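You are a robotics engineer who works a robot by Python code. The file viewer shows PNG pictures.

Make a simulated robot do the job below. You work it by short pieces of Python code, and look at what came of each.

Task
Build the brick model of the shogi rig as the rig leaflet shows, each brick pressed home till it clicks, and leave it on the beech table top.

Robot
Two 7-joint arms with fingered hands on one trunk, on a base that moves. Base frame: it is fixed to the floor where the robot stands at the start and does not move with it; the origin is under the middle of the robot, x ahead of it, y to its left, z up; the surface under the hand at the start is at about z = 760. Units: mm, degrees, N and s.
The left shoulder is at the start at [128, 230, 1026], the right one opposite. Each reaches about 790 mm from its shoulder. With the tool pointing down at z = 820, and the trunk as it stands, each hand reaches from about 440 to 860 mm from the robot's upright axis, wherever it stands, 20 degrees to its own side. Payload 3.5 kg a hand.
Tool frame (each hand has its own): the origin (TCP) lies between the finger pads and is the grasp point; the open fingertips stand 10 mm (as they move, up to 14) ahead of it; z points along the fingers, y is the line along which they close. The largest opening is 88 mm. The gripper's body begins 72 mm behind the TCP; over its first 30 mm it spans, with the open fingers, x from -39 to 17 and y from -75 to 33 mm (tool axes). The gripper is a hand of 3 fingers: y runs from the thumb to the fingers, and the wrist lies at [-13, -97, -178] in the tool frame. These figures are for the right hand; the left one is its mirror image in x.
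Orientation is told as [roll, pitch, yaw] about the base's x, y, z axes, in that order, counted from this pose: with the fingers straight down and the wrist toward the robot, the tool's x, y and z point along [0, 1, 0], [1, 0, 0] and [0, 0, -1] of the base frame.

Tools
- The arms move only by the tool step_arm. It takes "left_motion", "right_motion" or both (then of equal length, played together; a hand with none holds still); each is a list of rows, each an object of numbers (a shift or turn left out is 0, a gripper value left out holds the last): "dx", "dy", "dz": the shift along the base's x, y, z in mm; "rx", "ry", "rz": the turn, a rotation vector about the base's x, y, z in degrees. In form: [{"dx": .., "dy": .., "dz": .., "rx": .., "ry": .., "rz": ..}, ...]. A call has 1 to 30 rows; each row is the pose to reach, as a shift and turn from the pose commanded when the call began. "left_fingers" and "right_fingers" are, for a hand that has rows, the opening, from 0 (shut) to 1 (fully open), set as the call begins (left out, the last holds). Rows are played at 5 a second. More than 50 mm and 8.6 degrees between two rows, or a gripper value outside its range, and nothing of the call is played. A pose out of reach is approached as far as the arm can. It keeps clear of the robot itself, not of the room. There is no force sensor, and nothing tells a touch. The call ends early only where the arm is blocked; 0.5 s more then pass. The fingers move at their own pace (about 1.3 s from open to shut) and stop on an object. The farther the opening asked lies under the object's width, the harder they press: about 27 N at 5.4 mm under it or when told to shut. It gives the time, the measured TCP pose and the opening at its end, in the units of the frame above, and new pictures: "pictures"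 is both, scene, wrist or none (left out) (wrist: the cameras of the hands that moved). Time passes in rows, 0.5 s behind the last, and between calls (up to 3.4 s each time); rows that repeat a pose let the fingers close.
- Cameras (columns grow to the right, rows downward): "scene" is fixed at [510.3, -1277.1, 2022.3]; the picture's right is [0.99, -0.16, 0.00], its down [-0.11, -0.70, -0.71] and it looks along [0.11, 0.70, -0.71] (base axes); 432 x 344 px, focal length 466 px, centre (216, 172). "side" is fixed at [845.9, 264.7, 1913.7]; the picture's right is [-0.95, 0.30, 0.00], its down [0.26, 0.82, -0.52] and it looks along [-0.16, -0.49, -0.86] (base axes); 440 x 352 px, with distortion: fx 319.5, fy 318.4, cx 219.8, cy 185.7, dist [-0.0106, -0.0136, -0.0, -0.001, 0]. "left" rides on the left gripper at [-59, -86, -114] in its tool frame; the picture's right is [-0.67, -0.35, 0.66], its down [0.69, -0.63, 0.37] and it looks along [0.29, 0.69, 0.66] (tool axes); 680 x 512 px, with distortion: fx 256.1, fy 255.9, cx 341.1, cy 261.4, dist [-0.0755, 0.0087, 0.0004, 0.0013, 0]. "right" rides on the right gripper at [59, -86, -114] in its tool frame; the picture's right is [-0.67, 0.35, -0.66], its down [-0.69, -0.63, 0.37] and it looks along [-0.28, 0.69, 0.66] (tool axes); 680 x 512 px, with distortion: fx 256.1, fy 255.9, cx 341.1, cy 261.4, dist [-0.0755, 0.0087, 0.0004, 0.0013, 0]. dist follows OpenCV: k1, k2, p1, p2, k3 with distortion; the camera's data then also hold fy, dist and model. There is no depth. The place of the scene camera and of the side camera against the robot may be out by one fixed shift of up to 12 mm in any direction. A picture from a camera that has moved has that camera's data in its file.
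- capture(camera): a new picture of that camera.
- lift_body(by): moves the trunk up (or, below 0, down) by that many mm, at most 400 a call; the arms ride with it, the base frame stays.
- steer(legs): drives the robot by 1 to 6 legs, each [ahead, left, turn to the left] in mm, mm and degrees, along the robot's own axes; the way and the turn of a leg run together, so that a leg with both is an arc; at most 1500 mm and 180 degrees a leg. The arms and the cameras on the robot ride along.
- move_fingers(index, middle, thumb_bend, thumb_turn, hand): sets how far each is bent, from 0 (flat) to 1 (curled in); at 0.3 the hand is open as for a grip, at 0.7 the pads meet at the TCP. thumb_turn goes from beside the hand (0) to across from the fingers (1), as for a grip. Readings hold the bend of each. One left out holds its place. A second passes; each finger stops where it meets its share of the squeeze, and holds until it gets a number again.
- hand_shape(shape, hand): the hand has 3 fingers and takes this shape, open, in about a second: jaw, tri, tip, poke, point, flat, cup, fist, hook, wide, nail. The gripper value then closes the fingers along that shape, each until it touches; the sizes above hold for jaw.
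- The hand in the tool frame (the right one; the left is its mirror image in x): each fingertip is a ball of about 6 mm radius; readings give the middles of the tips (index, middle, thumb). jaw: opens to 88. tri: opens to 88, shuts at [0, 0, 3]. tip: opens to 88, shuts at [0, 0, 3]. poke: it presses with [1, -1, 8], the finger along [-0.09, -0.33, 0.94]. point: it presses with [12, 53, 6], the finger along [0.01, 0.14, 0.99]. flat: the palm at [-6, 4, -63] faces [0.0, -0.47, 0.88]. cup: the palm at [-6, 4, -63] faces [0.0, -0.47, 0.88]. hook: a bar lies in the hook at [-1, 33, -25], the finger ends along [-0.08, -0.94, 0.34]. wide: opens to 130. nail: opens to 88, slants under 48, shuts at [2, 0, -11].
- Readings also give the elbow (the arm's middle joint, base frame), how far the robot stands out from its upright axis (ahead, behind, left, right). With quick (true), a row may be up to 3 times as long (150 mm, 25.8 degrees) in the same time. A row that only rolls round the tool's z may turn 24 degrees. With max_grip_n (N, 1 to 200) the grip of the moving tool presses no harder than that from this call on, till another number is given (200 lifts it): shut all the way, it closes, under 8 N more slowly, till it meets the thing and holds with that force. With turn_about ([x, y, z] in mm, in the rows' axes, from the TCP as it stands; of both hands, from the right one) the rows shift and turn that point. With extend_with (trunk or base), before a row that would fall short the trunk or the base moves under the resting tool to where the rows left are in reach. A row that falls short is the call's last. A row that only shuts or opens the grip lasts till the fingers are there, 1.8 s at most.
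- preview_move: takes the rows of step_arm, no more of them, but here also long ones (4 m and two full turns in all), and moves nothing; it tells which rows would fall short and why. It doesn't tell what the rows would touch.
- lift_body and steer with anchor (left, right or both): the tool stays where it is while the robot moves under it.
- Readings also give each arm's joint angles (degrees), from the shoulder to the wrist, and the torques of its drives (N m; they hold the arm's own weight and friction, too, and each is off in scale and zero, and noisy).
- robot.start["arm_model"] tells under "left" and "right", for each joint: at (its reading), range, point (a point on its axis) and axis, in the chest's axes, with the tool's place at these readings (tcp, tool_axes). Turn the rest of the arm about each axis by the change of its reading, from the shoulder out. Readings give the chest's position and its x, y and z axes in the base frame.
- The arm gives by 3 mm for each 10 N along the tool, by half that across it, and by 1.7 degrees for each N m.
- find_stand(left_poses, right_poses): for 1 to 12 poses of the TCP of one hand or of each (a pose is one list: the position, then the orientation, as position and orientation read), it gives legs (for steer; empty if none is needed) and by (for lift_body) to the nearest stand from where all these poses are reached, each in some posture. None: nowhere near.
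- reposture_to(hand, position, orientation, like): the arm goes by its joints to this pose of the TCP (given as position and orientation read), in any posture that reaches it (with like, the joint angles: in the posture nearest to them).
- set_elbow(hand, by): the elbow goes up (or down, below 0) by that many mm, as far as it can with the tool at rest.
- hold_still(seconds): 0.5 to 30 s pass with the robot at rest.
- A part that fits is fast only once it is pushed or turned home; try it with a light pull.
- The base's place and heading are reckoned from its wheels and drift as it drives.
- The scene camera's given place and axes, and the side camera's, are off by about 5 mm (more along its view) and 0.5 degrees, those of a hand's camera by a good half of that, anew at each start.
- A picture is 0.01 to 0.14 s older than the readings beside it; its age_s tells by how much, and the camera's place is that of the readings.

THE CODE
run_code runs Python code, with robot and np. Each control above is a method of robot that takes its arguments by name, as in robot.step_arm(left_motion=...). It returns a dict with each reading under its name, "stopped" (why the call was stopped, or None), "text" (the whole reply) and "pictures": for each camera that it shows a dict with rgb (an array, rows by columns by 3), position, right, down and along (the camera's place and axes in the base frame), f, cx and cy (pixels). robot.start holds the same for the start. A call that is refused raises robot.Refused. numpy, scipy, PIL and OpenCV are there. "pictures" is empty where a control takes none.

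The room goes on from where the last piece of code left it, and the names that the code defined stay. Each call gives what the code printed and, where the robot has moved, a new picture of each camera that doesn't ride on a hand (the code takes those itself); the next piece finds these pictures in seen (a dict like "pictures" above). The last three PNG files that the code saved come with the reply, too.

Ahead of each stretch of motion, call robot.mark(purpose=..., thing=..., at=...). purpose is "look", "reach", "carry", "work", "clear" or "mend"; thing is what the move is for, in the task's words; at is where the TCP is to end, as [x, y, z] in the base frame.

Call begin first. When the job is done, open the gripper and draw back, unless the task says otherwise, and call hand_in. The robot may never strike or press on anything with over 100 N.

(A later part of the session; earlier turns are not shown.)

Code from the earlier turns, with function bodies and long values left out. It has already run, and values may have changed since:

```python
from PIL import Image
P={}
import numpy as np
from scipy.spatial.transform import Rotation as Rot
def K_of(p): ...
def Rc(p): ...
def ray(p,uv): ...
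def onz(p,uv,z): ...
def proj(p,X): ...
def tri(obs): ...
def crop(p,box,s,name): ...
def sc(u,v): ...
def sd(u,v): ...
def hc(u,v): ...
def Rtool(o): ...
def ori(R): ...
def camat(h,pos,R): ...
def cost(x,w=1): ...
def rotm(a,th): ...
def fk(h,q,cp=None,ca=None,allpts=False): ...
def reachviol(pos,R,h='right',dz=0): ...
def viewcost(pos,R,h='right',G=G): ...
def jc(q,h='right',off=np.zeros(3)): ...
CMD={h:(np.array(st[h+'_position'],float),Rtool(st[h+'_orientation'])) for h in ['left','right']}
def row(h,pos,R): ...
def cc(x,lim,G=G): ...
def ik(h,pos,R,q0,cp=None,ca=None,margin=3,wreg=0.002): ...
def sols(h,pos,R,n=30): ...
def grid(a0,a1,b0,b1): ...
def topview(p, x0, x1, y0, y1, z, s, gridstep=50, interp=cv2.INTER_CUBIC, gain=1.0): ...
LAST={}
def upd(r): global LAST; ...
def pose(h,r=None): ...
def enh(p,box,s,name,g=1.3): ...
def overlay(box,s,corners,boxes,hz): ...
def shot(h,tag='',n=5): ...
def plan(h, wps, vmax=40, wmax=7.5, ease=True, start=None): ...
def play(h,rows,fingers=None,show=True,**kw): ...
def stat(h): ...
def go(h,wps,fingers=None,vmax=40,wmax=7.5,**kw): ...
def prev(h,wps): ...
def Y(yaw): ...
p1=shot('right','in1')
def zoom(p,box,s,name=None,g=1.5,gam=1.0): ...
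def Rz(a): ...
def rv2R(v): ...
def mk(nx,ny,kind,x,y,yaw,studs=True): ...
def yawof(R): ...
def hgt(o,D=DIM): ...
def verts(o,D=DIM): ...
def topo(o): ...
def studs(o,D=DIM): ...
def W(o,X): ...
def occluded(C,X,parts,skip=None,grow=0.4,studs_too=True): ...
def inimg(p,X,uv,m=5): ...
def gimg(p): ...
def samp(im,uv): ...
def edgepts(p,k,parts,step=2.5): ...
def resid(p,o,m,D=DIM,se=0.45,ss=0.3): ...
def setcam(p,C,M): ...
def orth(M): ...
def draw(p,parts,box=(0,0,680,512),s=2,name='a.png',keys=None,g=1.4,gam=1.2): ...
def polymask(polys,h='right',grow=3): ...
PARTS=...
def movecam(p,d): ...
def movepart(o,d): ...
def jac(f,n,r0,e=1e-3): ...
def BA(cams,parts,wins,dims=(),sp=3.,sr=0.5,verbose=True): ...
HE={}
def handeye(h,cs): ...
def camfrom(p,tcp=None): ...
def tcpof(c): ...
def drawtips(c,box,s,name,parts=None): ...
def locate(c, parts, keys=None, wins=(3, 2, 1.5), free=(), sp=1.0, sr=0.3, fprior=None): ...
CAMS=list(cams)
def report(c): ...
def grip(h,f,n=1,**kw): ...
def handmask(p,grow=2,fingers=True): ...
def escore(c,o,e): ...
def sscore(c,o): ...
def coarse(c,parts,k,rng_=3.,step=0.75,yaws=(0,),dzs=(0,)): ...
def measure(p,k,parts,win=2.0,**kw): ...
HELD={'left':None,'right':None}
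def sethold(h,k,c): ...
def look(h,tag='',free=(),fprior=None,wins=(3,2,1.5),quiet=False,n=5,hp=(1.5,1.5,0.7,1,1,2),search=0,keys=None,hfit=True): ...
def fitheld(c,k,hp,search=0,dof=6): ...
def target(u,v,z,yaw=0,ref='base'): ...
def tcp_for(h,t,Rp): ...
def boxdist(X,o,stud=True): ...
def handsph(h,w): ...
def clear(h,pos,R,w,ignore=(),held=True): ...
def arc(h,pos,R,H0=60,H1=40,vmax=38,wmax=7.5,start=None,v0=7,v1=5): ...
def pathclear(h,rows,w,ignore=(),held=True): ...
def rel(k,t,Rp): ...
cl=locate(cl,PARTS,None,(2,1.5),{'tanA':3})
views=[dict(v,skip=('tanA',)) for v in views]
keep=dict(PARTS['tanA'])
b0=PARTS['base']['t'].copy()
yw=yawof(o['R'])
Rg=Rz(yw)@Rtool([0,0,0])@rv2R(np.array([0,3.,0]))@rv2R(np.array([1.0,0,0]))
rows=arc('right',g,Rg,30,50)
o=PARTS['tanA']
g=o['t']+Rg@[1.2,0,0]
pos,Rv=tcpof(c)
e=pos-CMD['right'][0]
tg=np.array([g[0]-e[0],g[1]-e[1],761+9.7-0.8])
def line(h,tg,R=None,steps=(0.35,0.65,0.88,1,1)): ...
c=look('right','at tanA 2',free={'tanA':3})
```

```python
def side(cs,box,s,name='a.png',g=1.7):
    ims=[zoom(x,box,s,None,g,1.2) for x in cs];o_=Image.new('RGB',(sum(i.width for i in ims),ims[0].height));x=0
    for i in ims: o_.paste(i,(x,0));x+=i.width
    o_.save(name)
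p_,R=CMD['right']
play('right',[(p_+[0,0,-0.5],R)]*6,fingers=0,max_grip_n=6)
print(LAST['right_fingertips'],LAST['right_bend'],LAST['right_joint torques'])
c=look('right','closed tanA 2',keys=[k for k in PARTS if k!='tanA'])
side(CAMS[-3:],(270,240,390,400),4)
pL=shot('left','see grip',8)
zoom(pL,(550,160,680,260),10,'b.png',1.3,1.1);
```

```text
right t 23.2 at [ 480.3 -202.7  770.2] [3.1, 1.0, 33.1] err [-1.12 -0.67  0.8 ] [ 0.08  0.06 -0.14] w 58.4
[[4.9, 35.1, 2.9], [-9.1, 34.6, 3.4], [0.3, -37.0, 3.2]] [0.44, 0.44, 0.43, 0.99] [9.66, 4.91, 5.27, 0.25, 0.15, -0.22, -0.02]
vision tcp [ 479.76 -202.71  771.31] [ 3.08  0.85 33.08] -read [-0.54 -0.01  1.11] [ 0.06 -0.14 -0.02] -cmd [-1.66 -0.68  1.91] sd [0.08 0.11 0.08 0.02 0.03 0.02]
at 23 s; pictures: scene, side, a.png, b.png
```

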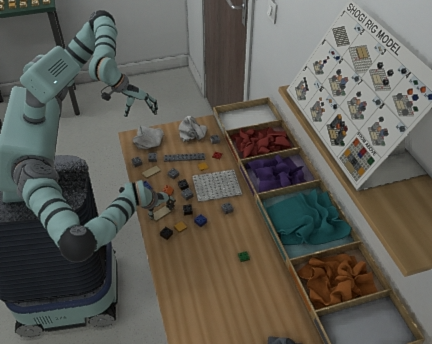

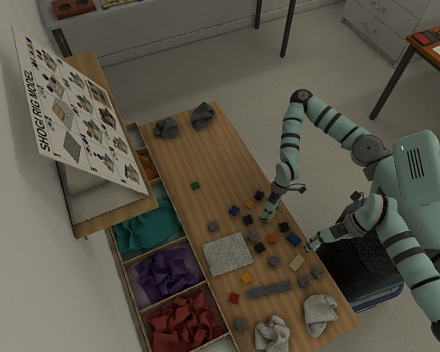

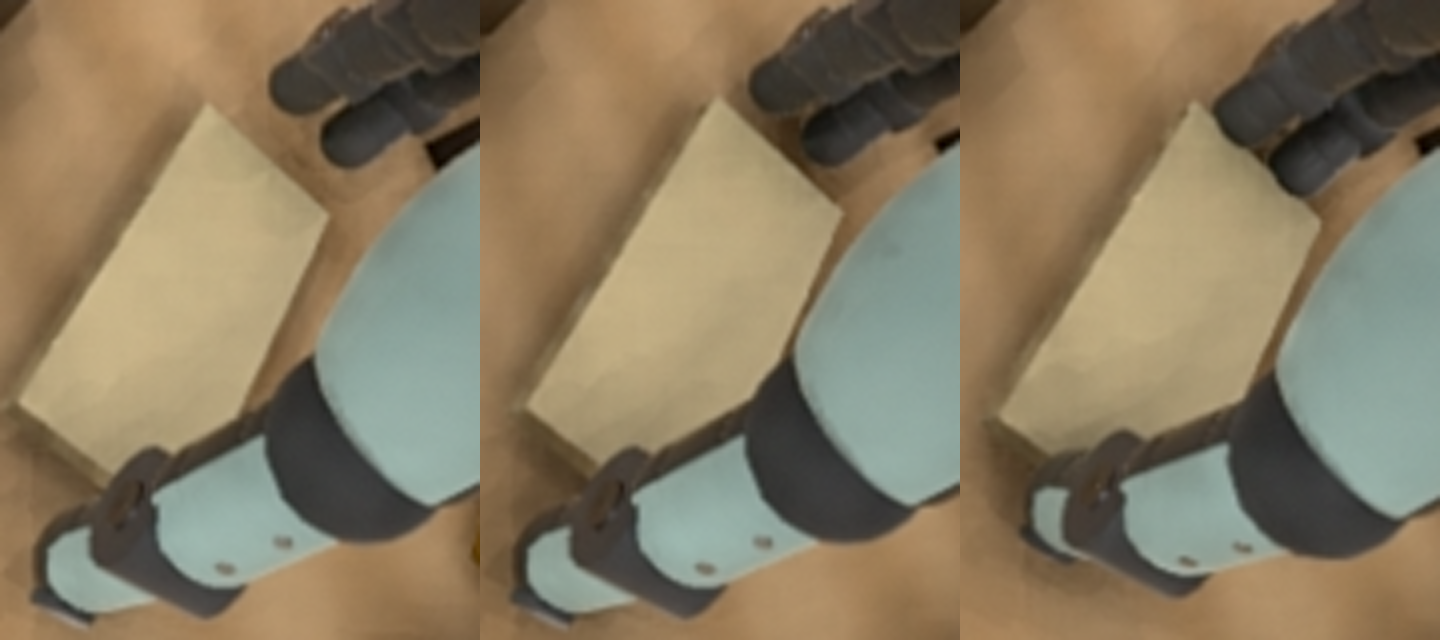

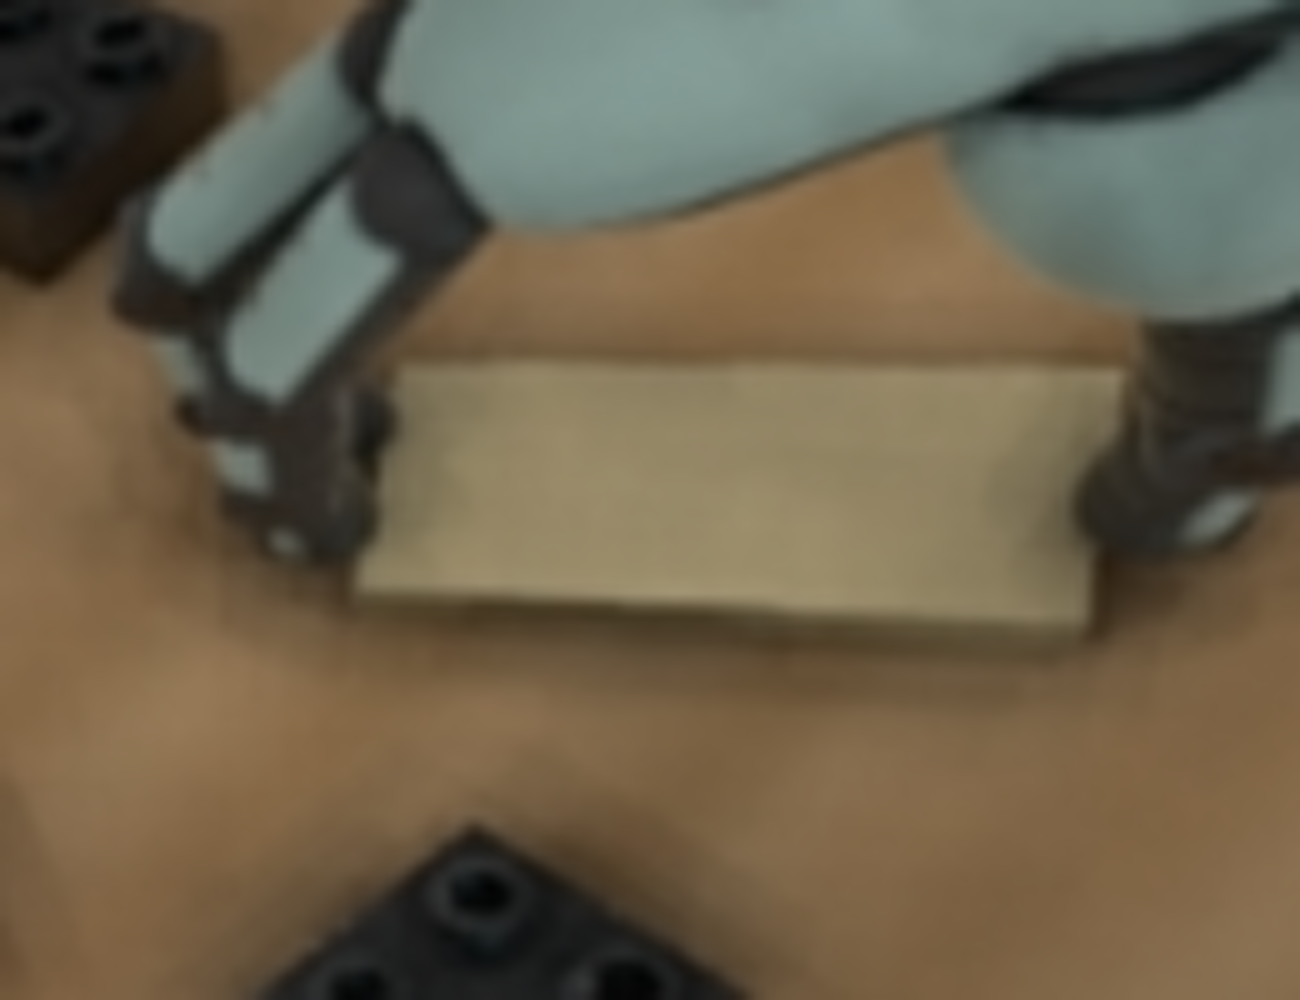

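```python
c['mask']=handmask(c);c['hmask']=handmask(c,fingers=False)
PARTS['tanA'].update(on='hand')
fitheld(c,'tanA',(2,2,3),3,3);sethold('right','tanA',c)
p_,R=CMD['right']
robot.mark(purpose='carry',thing='tan tile',at=[695.,-149.,780.])
play('right',line('right',p_+[0,0,12],steps=(0.2,0.45,0.75,1)))
print(LAST['right_fingertips'],LAST['right_bend'],LAST['right_joint torques'])
c=look('right','lift tanA 2',search=1.2,hp=(1.5,1.5,1,3,3,2))
side(CAMS[-2:],(270,240,390,400),5)
q=dict(c);q['mask']=c['hmask'];drawtips(q,(240,220,420,400),5,'b.png');
```

```text
held fit {'tanA': (86, 0.17)} {'tanA': array([0.16, 0.13, 0.27])}
in hand tanA [-2.98 -1.45 10.19] rot [-3.07 -0.88 -0.57]
right t 24.5 at [ 481.8 -202.7  781.3] [3.1, 1.1, 33.1] err [ 0.38 -0.67 -0.1 ] [ 0.03  0.14 -0.14] w 36.9
[[4.7, 24.5, 3.1], [-9.5, 23.5, 4.1], [0.1, -24.7, 2.6]] [0.54, 0.54, 0.51, 1.0] [11.21, 5.43, 7.65, 0.3, -0.11, 0.12, 0.11]
vision tcp [ 480.44 -203.92  781.51] [ 3.14  1.02 33.07] -read [-1.36 -1.22  0.21] [ 0.08 -0.05 -0.03] -cmd [-0.97 -1.89  0.11] sd [0.09 0.11 0.08 0.02 0.03 0.02]
 held fit {'tanA': (65, 0.11)} {'tanA': array([0.73, 0.47, 0.89, 2.61, 2.11, 0.84])}
in hand tanA [-0.91 -1.8  10.33] rot [-3.36 -0.36 -1.6 ]
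at 25 s; pictures: scene, side, a.png, b.png
```

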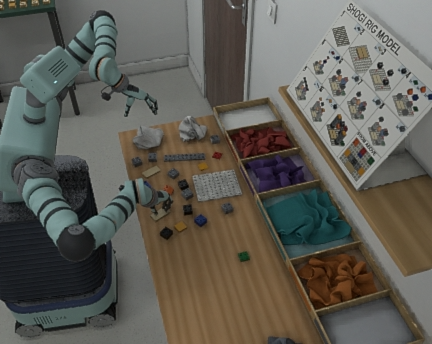

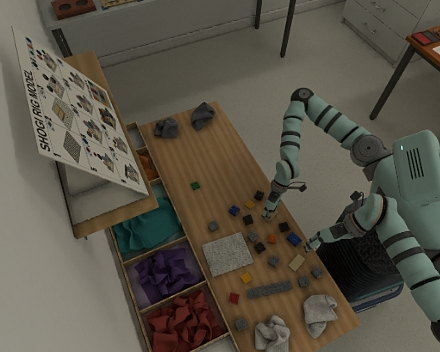

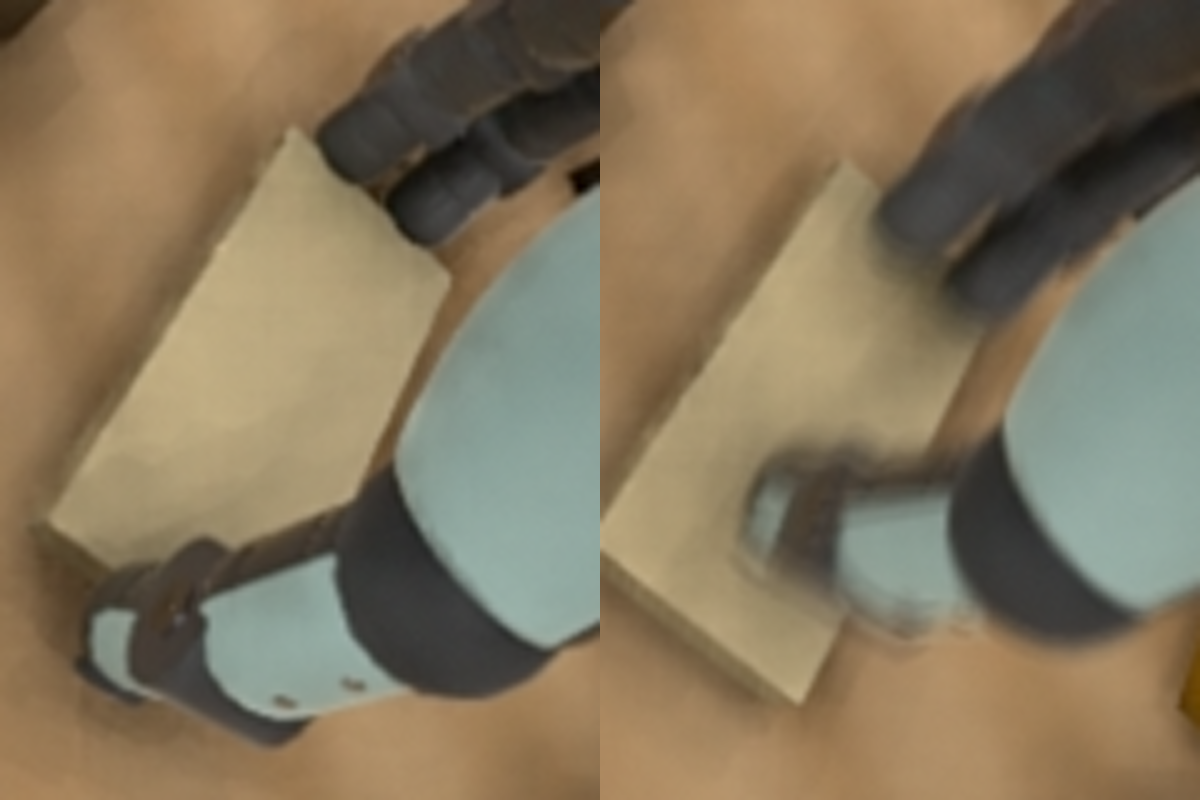

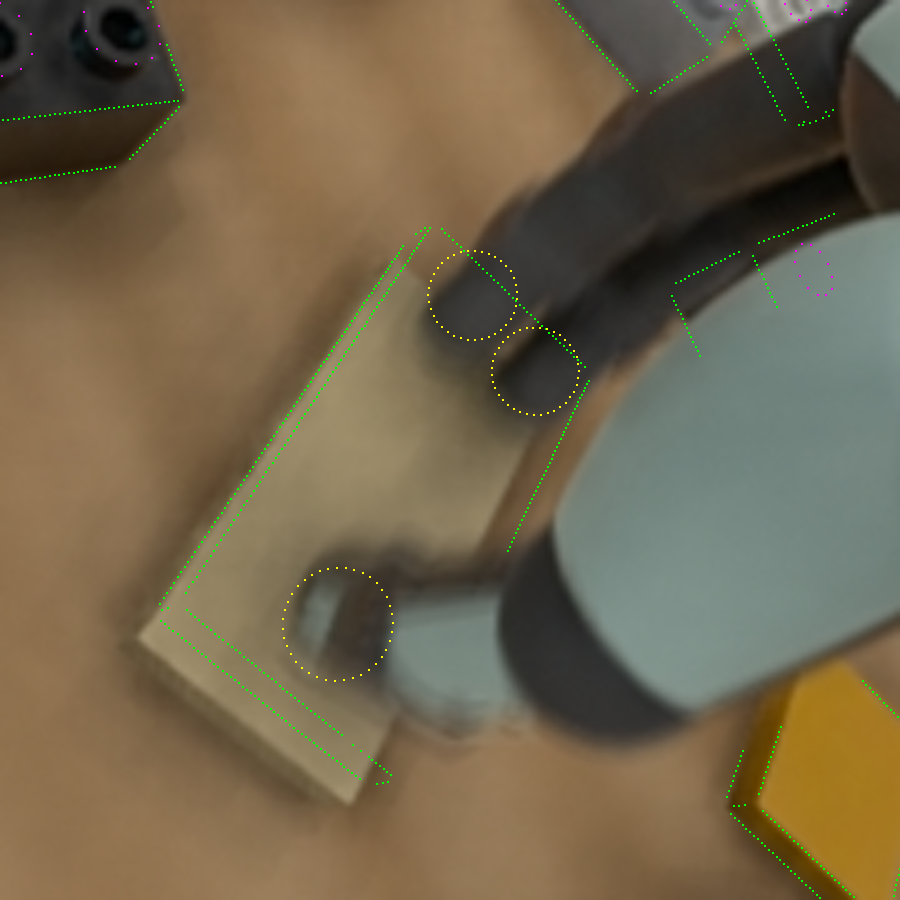

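```python
HELD['right']=None;PARTS['tanA']['on']='table';PARTS['tanA']['t'][2]=761;PARTS['tanA']['R']=Rz(33)
c=look('right','after slip',keys=[k for k in PARTS if k!='tanA'])
print([(i,x.get('tag')) for i,x in enumerate(CAMS)])
sel=[p1,CAMS[13],CAMS[15]]
ims=[zoom(x,(265,340,335,410),7,None,1.9,1.3) for x in sel]
o_=Image.new('RGB',(490*3,980))
for i,im in enumerate(ims): o_.paste(im,(490*i,0))
sel=[CAMS[10],CAMS[11],c]
for i,x in enumerate(sel):
    b=(265,340,335,410) if i==0 else (300,290,370,360)
    o_.paste(zoom(x,b,7,None,1.9,1.3),(490*i,490))
o_.save('a.png')
print([x['tips'][2] for x in [p1,CAMS[13],CAMS[15],CAMS[10],CAMS[11],c]])
```

```text
vision tcp [ 480.4  -203.92  781.41] [ 3.14  1.03 33.07] -read [-1.4  -1.22  0.11] [ 0.07 -0.03 -0.03] -cmd [-1.01 -1.89  0.01] sd [0.09 0.11 0.08 0.02 0.03 0.02]
[(0, None), (1, 'leaf'), (2, 'in1'), (3, 'in2'), (4, 'start'), (5, 'over tanA'), (6, 'at tanA'), (7, 'again'), (8, 'closed tanA'), (9, 'low tanA'), (10, 'closed tanA'), (11, 'hover tanA'), (12, 'tanA left behind'), (13, 'over tanA 2'), (14, 'at tanA 2'), (15, 'closed tanA 2'), (16, 'lift tanA 2'), (17, 'after slip')]
[array([  0.2, -50. ,   0.6]), array([ -0.1, -43.8,   3.6]), array([  0.3, -37. ,   3.2]), array([ -0.4, -39.5,   2.5]), array([-0.9, -2.2,  2.6]), array([  0.1, -24.7,   2.6])]
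at 26 s; pictures: a.png
```

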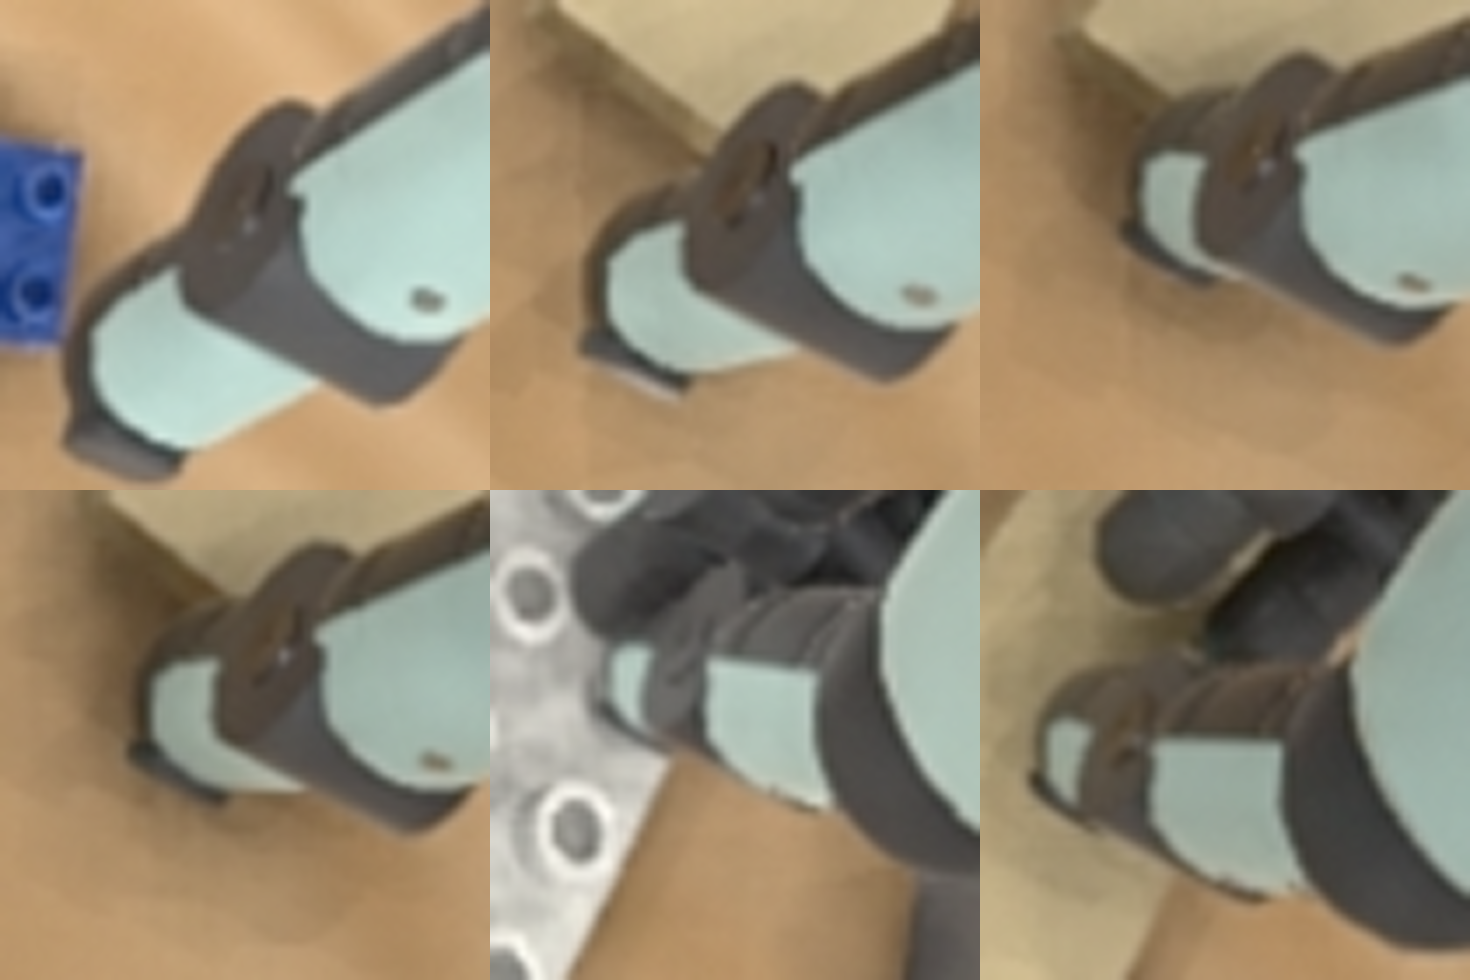

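```python
c['mask']=handmask(c,6);coarse(c,PARTS,'tanA',4,0.75,(-1,0,1));c=locate(c,PARTS,None,(2,1.5),{'tanA':3})
o=PARTS['tanA'];yw=yawof(o['R']);print(o['t'],yw,c['fit']['tanA'])
Rg=Y(yw+90);g=o['t']+[0,0,40]
tt,Rp=target(0,-48,6.4)
print(prev('right',[(g,Y(yw+45)),(g,Rg),(g-[0,0,38],Rg),(g+[0,0,20],Rg),(tt+[0,0,40],Y(93)),(tt+[0,0,5],Y(93))]))
for m,q,e in sols('right',g,Rg,12)[:4]: print(round(m),q.round(),e.round())
print(LAST['right_joint angles'])
```

```text
[ 478.21 -206.88  761.  ] 31.76486632182084 (89, 0.18)
every row is in reach
42 [ 81.  74. -61. 102. -83.  94.  71.] [ 322. -469.  999.]
42 [101.  77. -89. 102. -67.  81.  68.] [ 327. -460. 1057.]
14 [  62.   62.  -31.  101.  150. -117.  -33.] [ 318. -453.  913.]
14 [  64.   64.  -35.  101.  150. -112.  -36.] [ 319. -458.  927.]
[84.4, 90.4, -76.0, 133.0, 76.7, -49.5, 56.9]
at 26 s; pictures: scene, side
```

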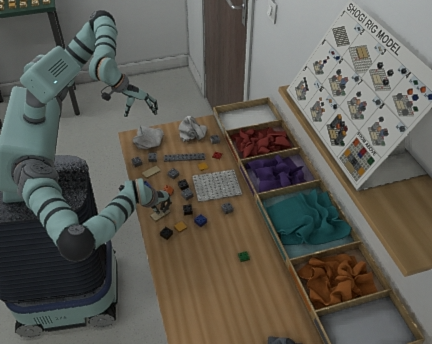

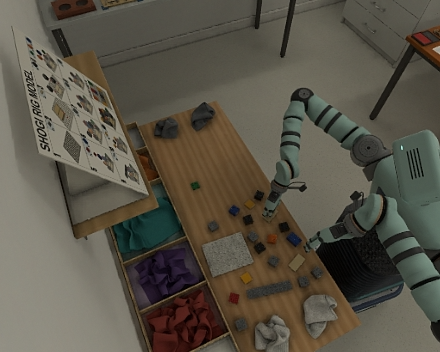

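```python
robot.mark(purpose='mend',thing='tan tile',at=[float(g[0]),float(g[1]),768.])
g=o['t']+[0,0,46]
go('right',[(g,Rg)],vmax=6,wmax=8.4)
r=upd(robot.hand_shape(shape='nail',hand='right'));print(r['right_fingertips'],r['right_bend'],r['right_grip_width'])
play('right',line('right',o['t']+[0,0,24],steps=(0.05,0.2,0.45,0.7,0.9,1)),fingers=42/88)
print(LAST['right_fingertips'],LAST['right_bend'],LAST['right_joint angles'])
c=look('right','nail over tanA',keys=[k for k in PARTS if k!='tanA'])
drawtips(c,(240,200,440,400),5,'a.png');
pL=shot('left','see grip',8)
zoom(pL,(550,160,680,260),10,'b.png',1.3,1.1);
```

```text
right t 28.6 at [ 479.6 -207.2  805.1] [0.1, -0.1, 121.8] err [ 1.39 -0.32 -1.9 ] [0.03 0.14 0.04] w 0.2
[[1.7, 48.1, 2.9], [-7.2, -4.4, -37.3], [-0.1, -46.1, 3.3]] [0.31, 0.91, 0.33, 0.97] 81.3
right t 31.2 at [ 479.3 -205.5  785.3] [0.1, 0.0, 121.7] err [1.09 1.38 0.3 ] [-0.05  0.09 -0.06] w 43.0
[[0.4, 27.3, -11.0], [-6.6, -3.6, -38.7], [0.9, -27.3, -11.2]] [0.58, 0.93, 0.38, 1.0] [86.1, 76.0, -70.9, 103.2, 152.6, -86.8, -58.1]
vision tcp [ 478.2  -206.48  784.55] [  0.27   0.1  121.85] -read [-1.1  -0.98 -0.75] [-0.17  0.09  0.15] -cmd [-0.    0.4  -0.45] sd [0.17 0.16 0.25 0.07 0.06 0.02]
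at 31 s; pictures: scene, side, a.png, b.png
```

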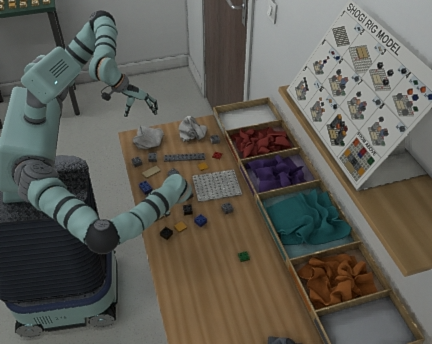

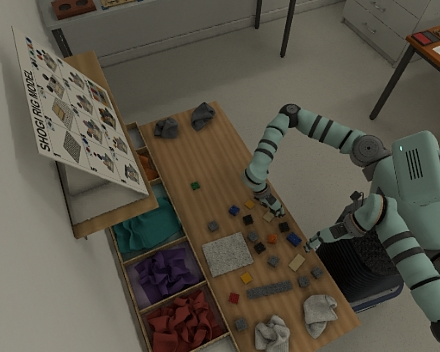

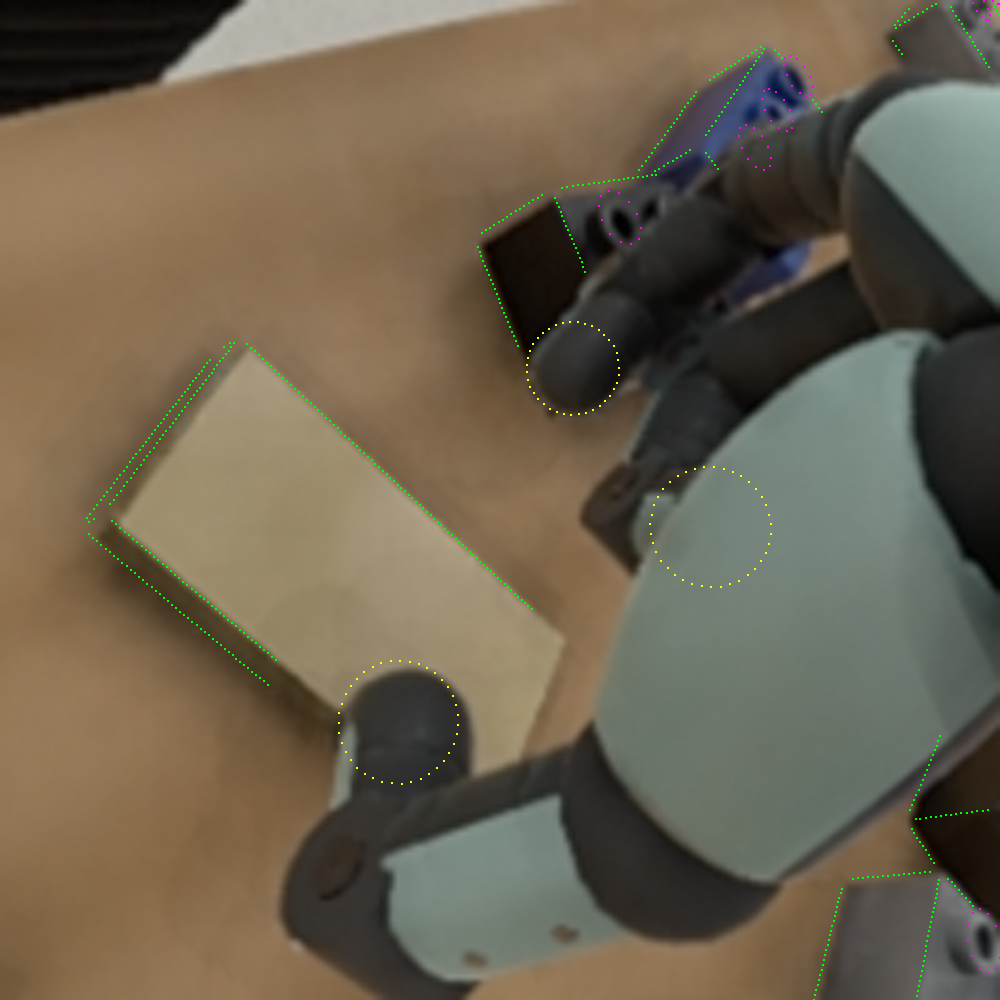

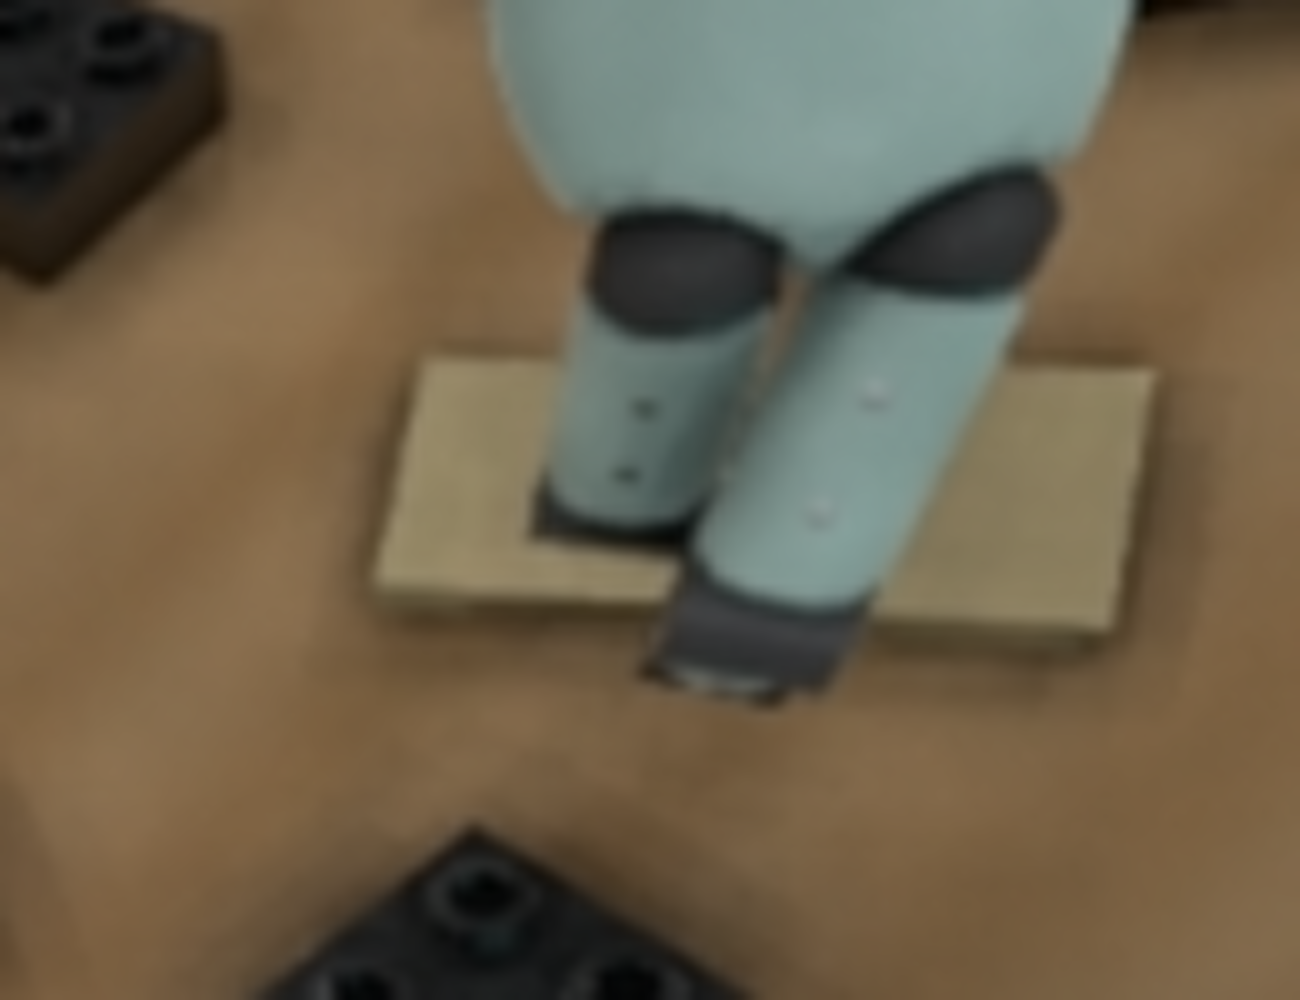

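```python
c['mask']=handmask(c,6);c=locate(c,PARTS,None,(2,1.5),{'tanA':3});print(PARTS['tanA']['t'],yawof(PARTS['tanA']['R']));report(c)
c12=shot('right','nailzoom',16)
o_=Image.new('RGB',(1500,900))
o_.paste(zoom(c12,(335,245,385,305),15,None,2.4,1.5),(0,0));o_.paste(zoom(c12,(292,328,342,388),15,None,2.4,1.5),(750,0));o_.save('a.png')
def toolpt(uv,x,h='right'):
    t,M=HE[h];q=setcam(P[h],t,M);v=ray(q,uv)[0];return t+v*(x-t[0])/v[0]
for nm,uv in [('thumb nail corner',(345/5+239.5,715/5+199.5)),('index nail corner',(552/5+239.5,417/5+199.5)),('thumb joint',(335/5+239.5,865/5+199.5))]:
    print(nm,[toolpt(uv,x).round(1).tolist() for x in(-4,0,4,7)])
print('open thumb nail',[toolpt((265+u/7-.5,340+v/7-.5),x).round(1).tolist() for u,v,x in[(65,440,4),(175,475,-4),(75,400,4)]],'joint',toolpt((265+255/7-.5,340+200/7-.5),7))
print('w76 thumb nail',[toolpt((265+u/7-.5,340+v/7-.5),x).round(1).tolist() for u,v,x in[(90,348,4),(195,395,-4)]],'joint',toolpt((265+260/7-.5,340+185/7-.5),7))
print('w60 thumb nail',[toolpt((265+u/7-.5,340+v/7-.5),x).round(1).tolist() for u,v,x in[(140,232,4),(230,285,-4)]],'joint',toolpt((265+275/7-.5,340+155/7-.5),7))
```

```text
[ 479.15 -206.4   761.  ] 31.812104939663087
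vision tcp [ 477.71 -207.05  784.8 ] [  0.25   0.07 121.82] -read [-1.59 -1.55 -0.5 ] [-0.14  0.09  0.12] -cmd [-0.5  -0.16 -0.2 ] sd [0.17 0.16 0.24 0.07 0.06 0.02]
thumb nail corner [[-4.0, -19.2, 10.7], [0.0, -23.4, 2.5], [4.0, -27.7, -5.8], [7.0, -30.9, -12.0]]
index nail corner [[-4.0, 25.8, -3.4], [0.0, 18.7, -10.7], [4.0, 11.6, -18.1], [7.0, 6.2, -23.6]]
thumb joint [[-4.0, -39.6, -3.2], [0.0, -42.6, -10.5], [4.0, -45.6, -17.9], [7.0, -47.8, -23.4]]
open thumb nail [[4.0, -59.3, -2.6], [-4.0, -57.4, -3.1], [4.0, -56.7, -1.1]] joint [  7.   -45.2  -17.07]
w76 thumb nail [[4.0, -53.0, 0.7], [-4.0, -51.9, -0.7]] joint [  7.   -44.12 -16.75]
w60 thumb nail [[4.0, -44.3, 2.5], [-4.0, -43.6, 2.0]] joint [  7.   -41.97 -16.73]
at 31 s; pictures: a.png
```

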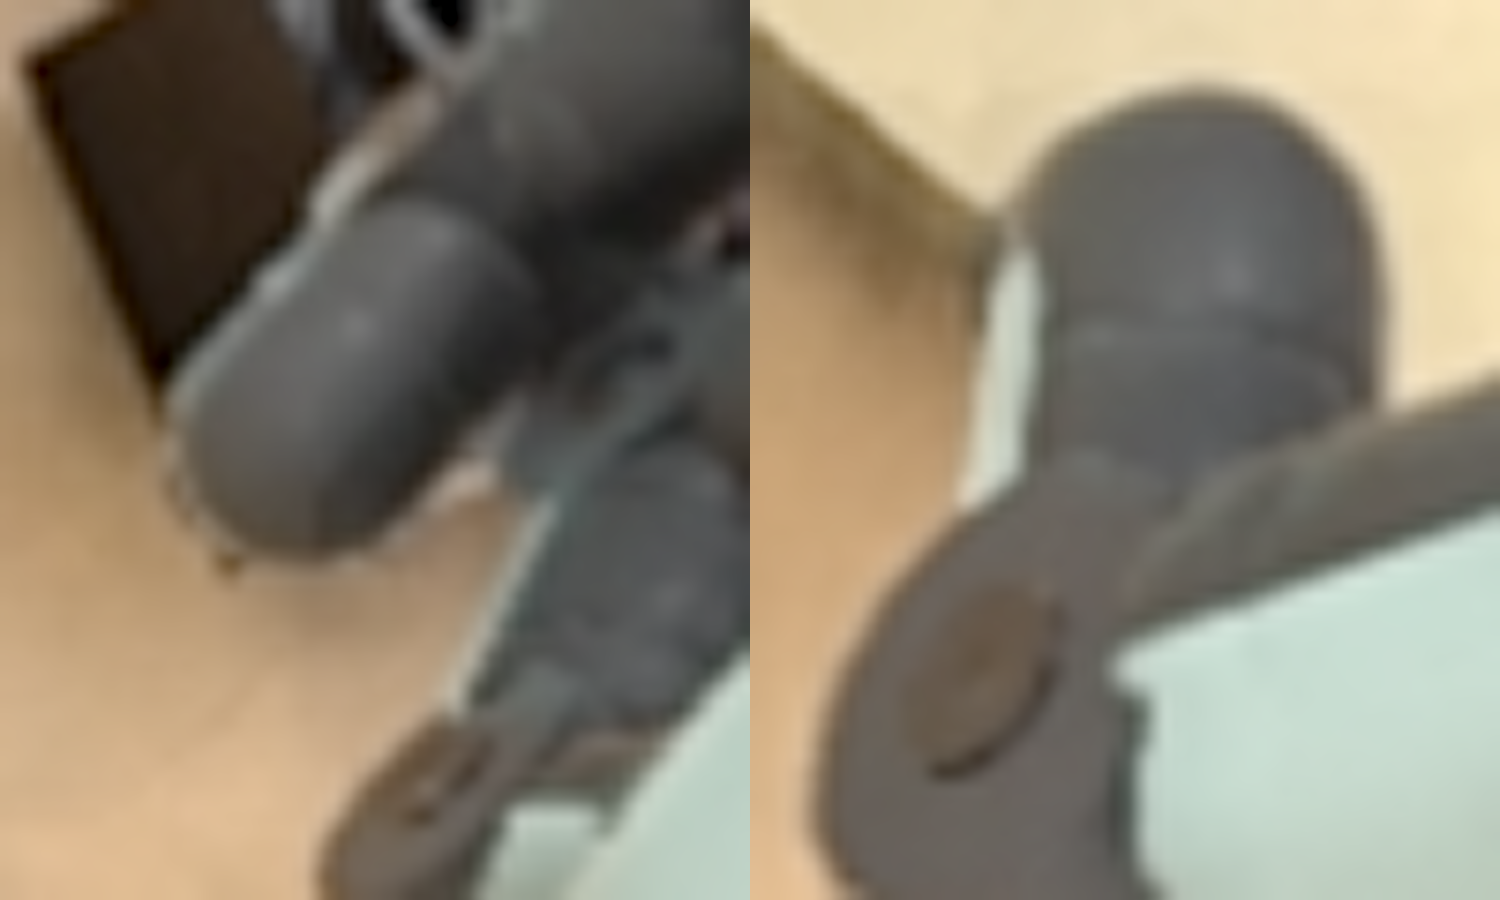

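```python
print('middle joint',[toolpt((620/5+239.5,490/5+199.5),x).round(1).tolist() for x in(-3,-1,1)])
o=PARTS['tanA'];pos,Rv=tcpof(c);e=pos-CMD['right'][0]
g=o['t']-Rg@[0.6,0,0]
tg=np.array([g[0]-e[0],g[1]-e[1],755.3])
play('right',line('right',tg,steps=(0.25,0.55,0.8,0.93,1,1)))
print(LAST['right_fingertips'],LAST['right_joint torques'])
c=look('right','nail at tanA',keys=[k for k in PARTS if k!='tanA'])
drawtips(c,(240,200,440,400),5,'a.png');
pL=shot('left','see grip',8)
zoom(pL,(550,160,680,260),10,'b.png',1.3,1.1);
```

```text
middle joint [[-3.0, 2.9, -26.5], [-1.0, 0.0, -29.4], [1.0, -2.9, -32.4]]
right t 32.5 at [ 479.3 -205.7  754.9] [0.2, -0.1, 121.6] err [-0.85  0.22 -0.4 ] [-0.02  0.22 -0.16] w 43.2
[[0.4, 27.3, -11.0], [-6.6, -3.6, -38.7], [0.9, -27.3, -11.2]] [13.88, 6.33, 7.4, 0.24, 0.12, -0.16, 0.01]
vision tcp [ 478.68 -206.44  755.06] [ -0.2   -0.37 121.65] -read [-0.62 -0.74  0.16] [ 0.44 -0.2   0.05] -cmd [-1.47 -0.52 -0.24] sd [0.09 0.07 0.14 0.04 0.05 0.02]
at 33 s; pictures: scene, side, a.png, b.png
```

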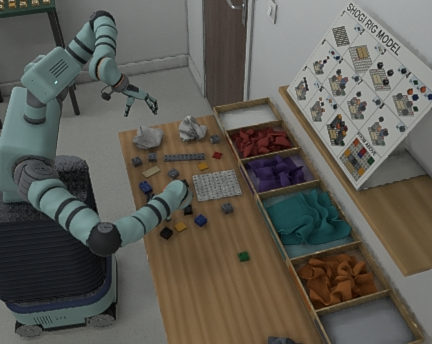

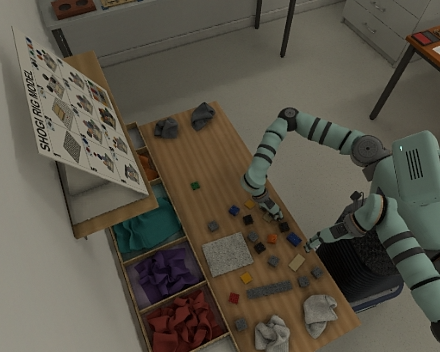

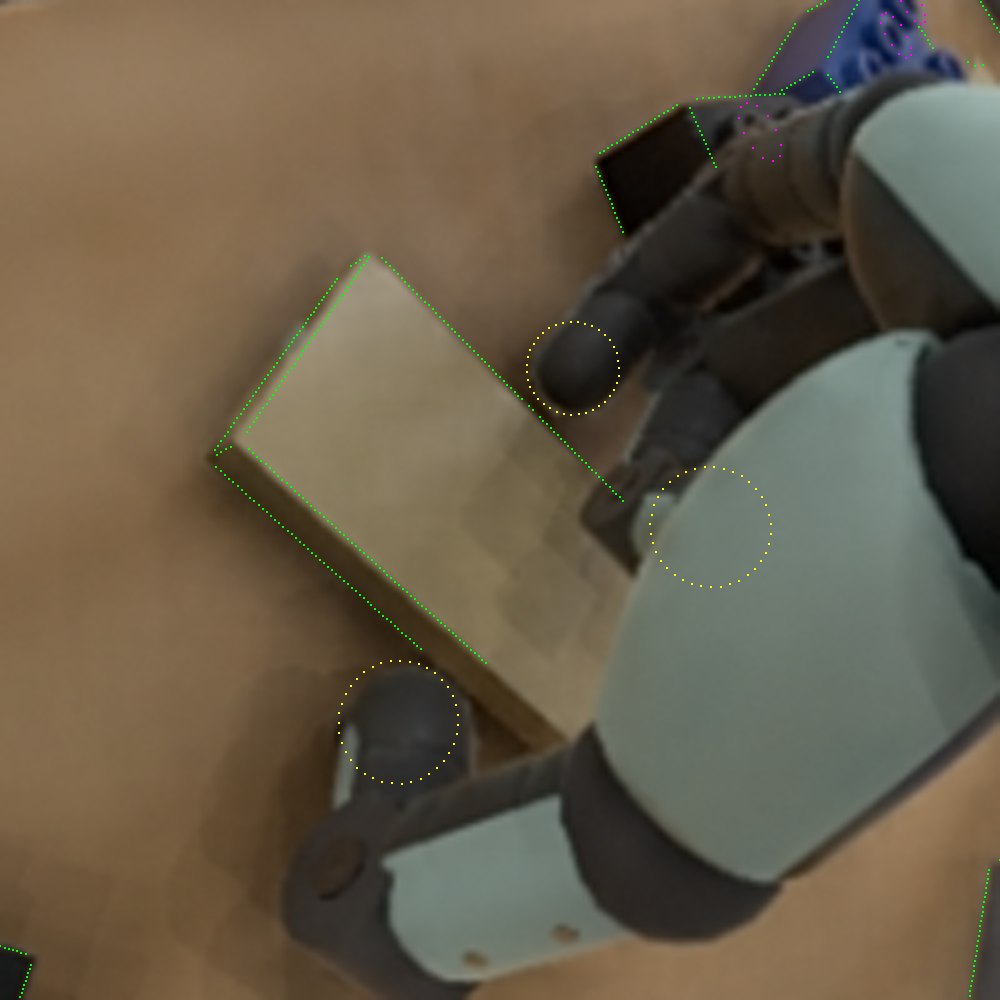

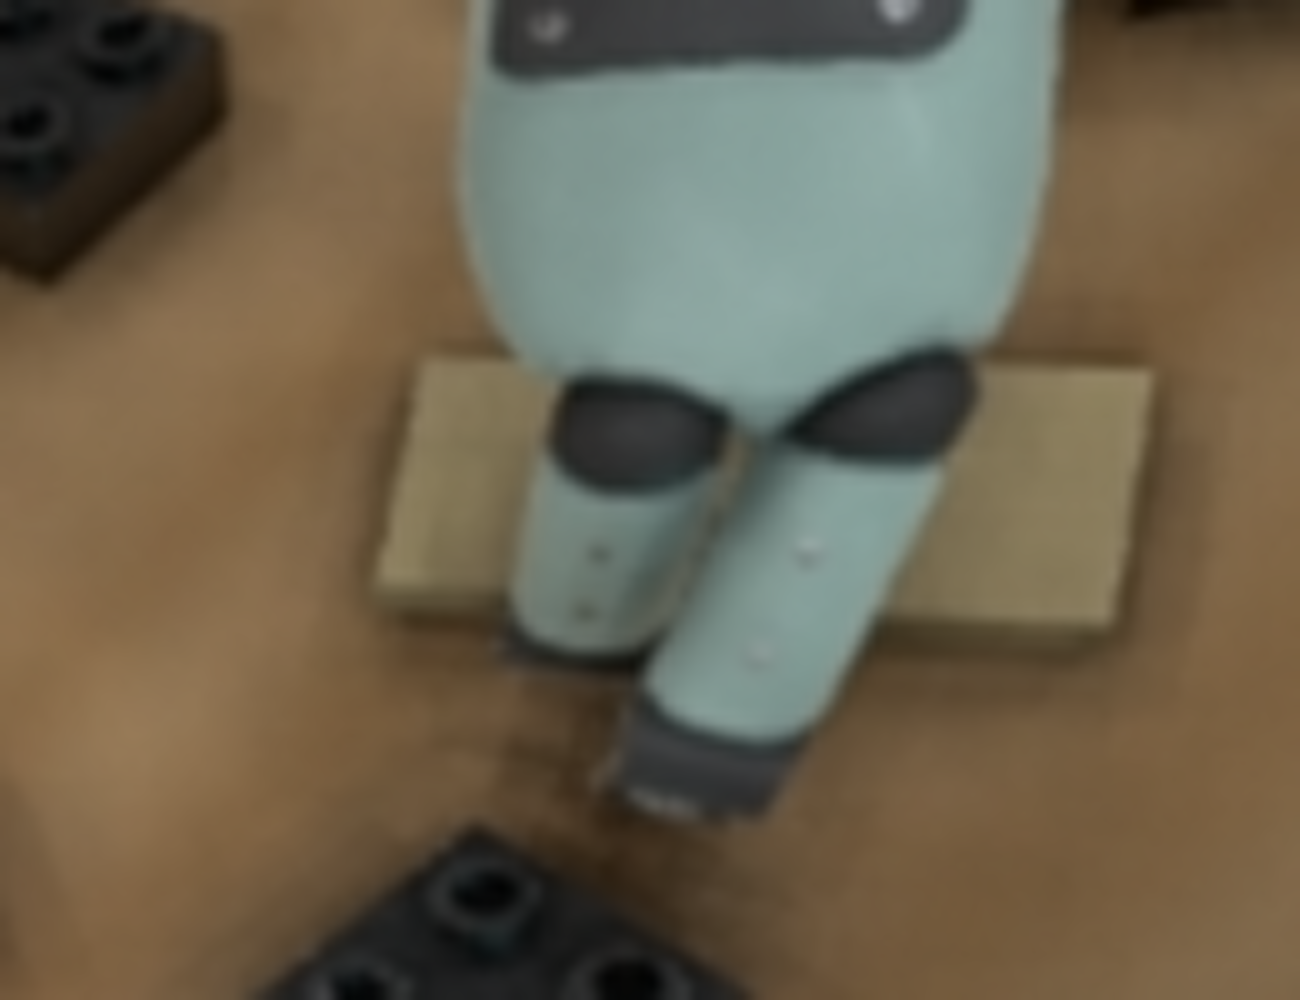

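```python
c['mask']=handmask(c,6);c=locate(c,PARTS,None,(2,1.5),{'tanA':3},sr=0.1);print(PARTS['tanA']['t'],yawof(PARTS['tanA']['R']),c['fit']);report(c)
p_,R=CMD['right']
play('right',line('right',p_+[0,0,-2.0],steps=(0.6,1,1)))
print(LAST['right_fingertips'],LAST['right_joint torques'])
c=look('right','nail at tanA b',keys=[k for k in PARTS if k!='tanA'])
c['mask']=handmask(c,6);c=locate(c,PARTS,None,(2,1.5),sr=0.1);report(c)
side(CAMS[-2:],(280,240,400,400),6)
```

```text
[ 478.68 -207.07  761.  ] 31.988698372940004 {'base': (73, 0.92), 'tanA': (66, 0.18), 'yelA': (88, 0.55), 'g3': (79, 0.36), 'g6': (27, 0.37), 'k1': (4, 0.71), 'k2': (109, 0.37), 'k3': (156, 0.81), 'k4': (21, 1.08), 'blue3': (24, 0.56)}
vision tcp [ 478.64 -206.53  755.19] [ -0.12  -0.33 121.65] -read [-0.66 -0.83  0.29] [ 0.36 -0.15  0.05] -cmd [-1.51 -0.6  -0.11] sd [0.09 0.07 0.14 0.04 0.05 0.02]
right t 33.2 at [ 481.1 -206.2  754.9] [0.1, 0.0, 121.6] err [ 0.95 -0.28  1.6 ] [-0.05  0.09 -0.16] w 43.2
[[0.4, 27.3, -11.0], [-6.6, -3.6, -38.7], [0.9, -27.3, -11.2]] [12.42, 5.54, 5.45, -0.1, -0.46, -0.32, 0.04]
vision tcp [ 479.43 -206.8   755.79] [  0.33  -0.11 121.76] -read [-1.67 -0.6   0.89] [-0.03  0.25  0.16] -cmd [-0.73 -0.88  2.49] sd [0.13 0.11 0.15 0.05 0.05 0.02]
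vision tcp [ 479.2  -207.18  755.56] [  0.12  -0.03 121.74] -read [-1.9  -0.98  0.66] [0.01 0.03 0.14] -cmd [-0.95 -1.26  2.26] sd [0.08 0.09 0.12 0.05 0.04 0.02]
at 33 s; pictures: scene, side, a.png
```

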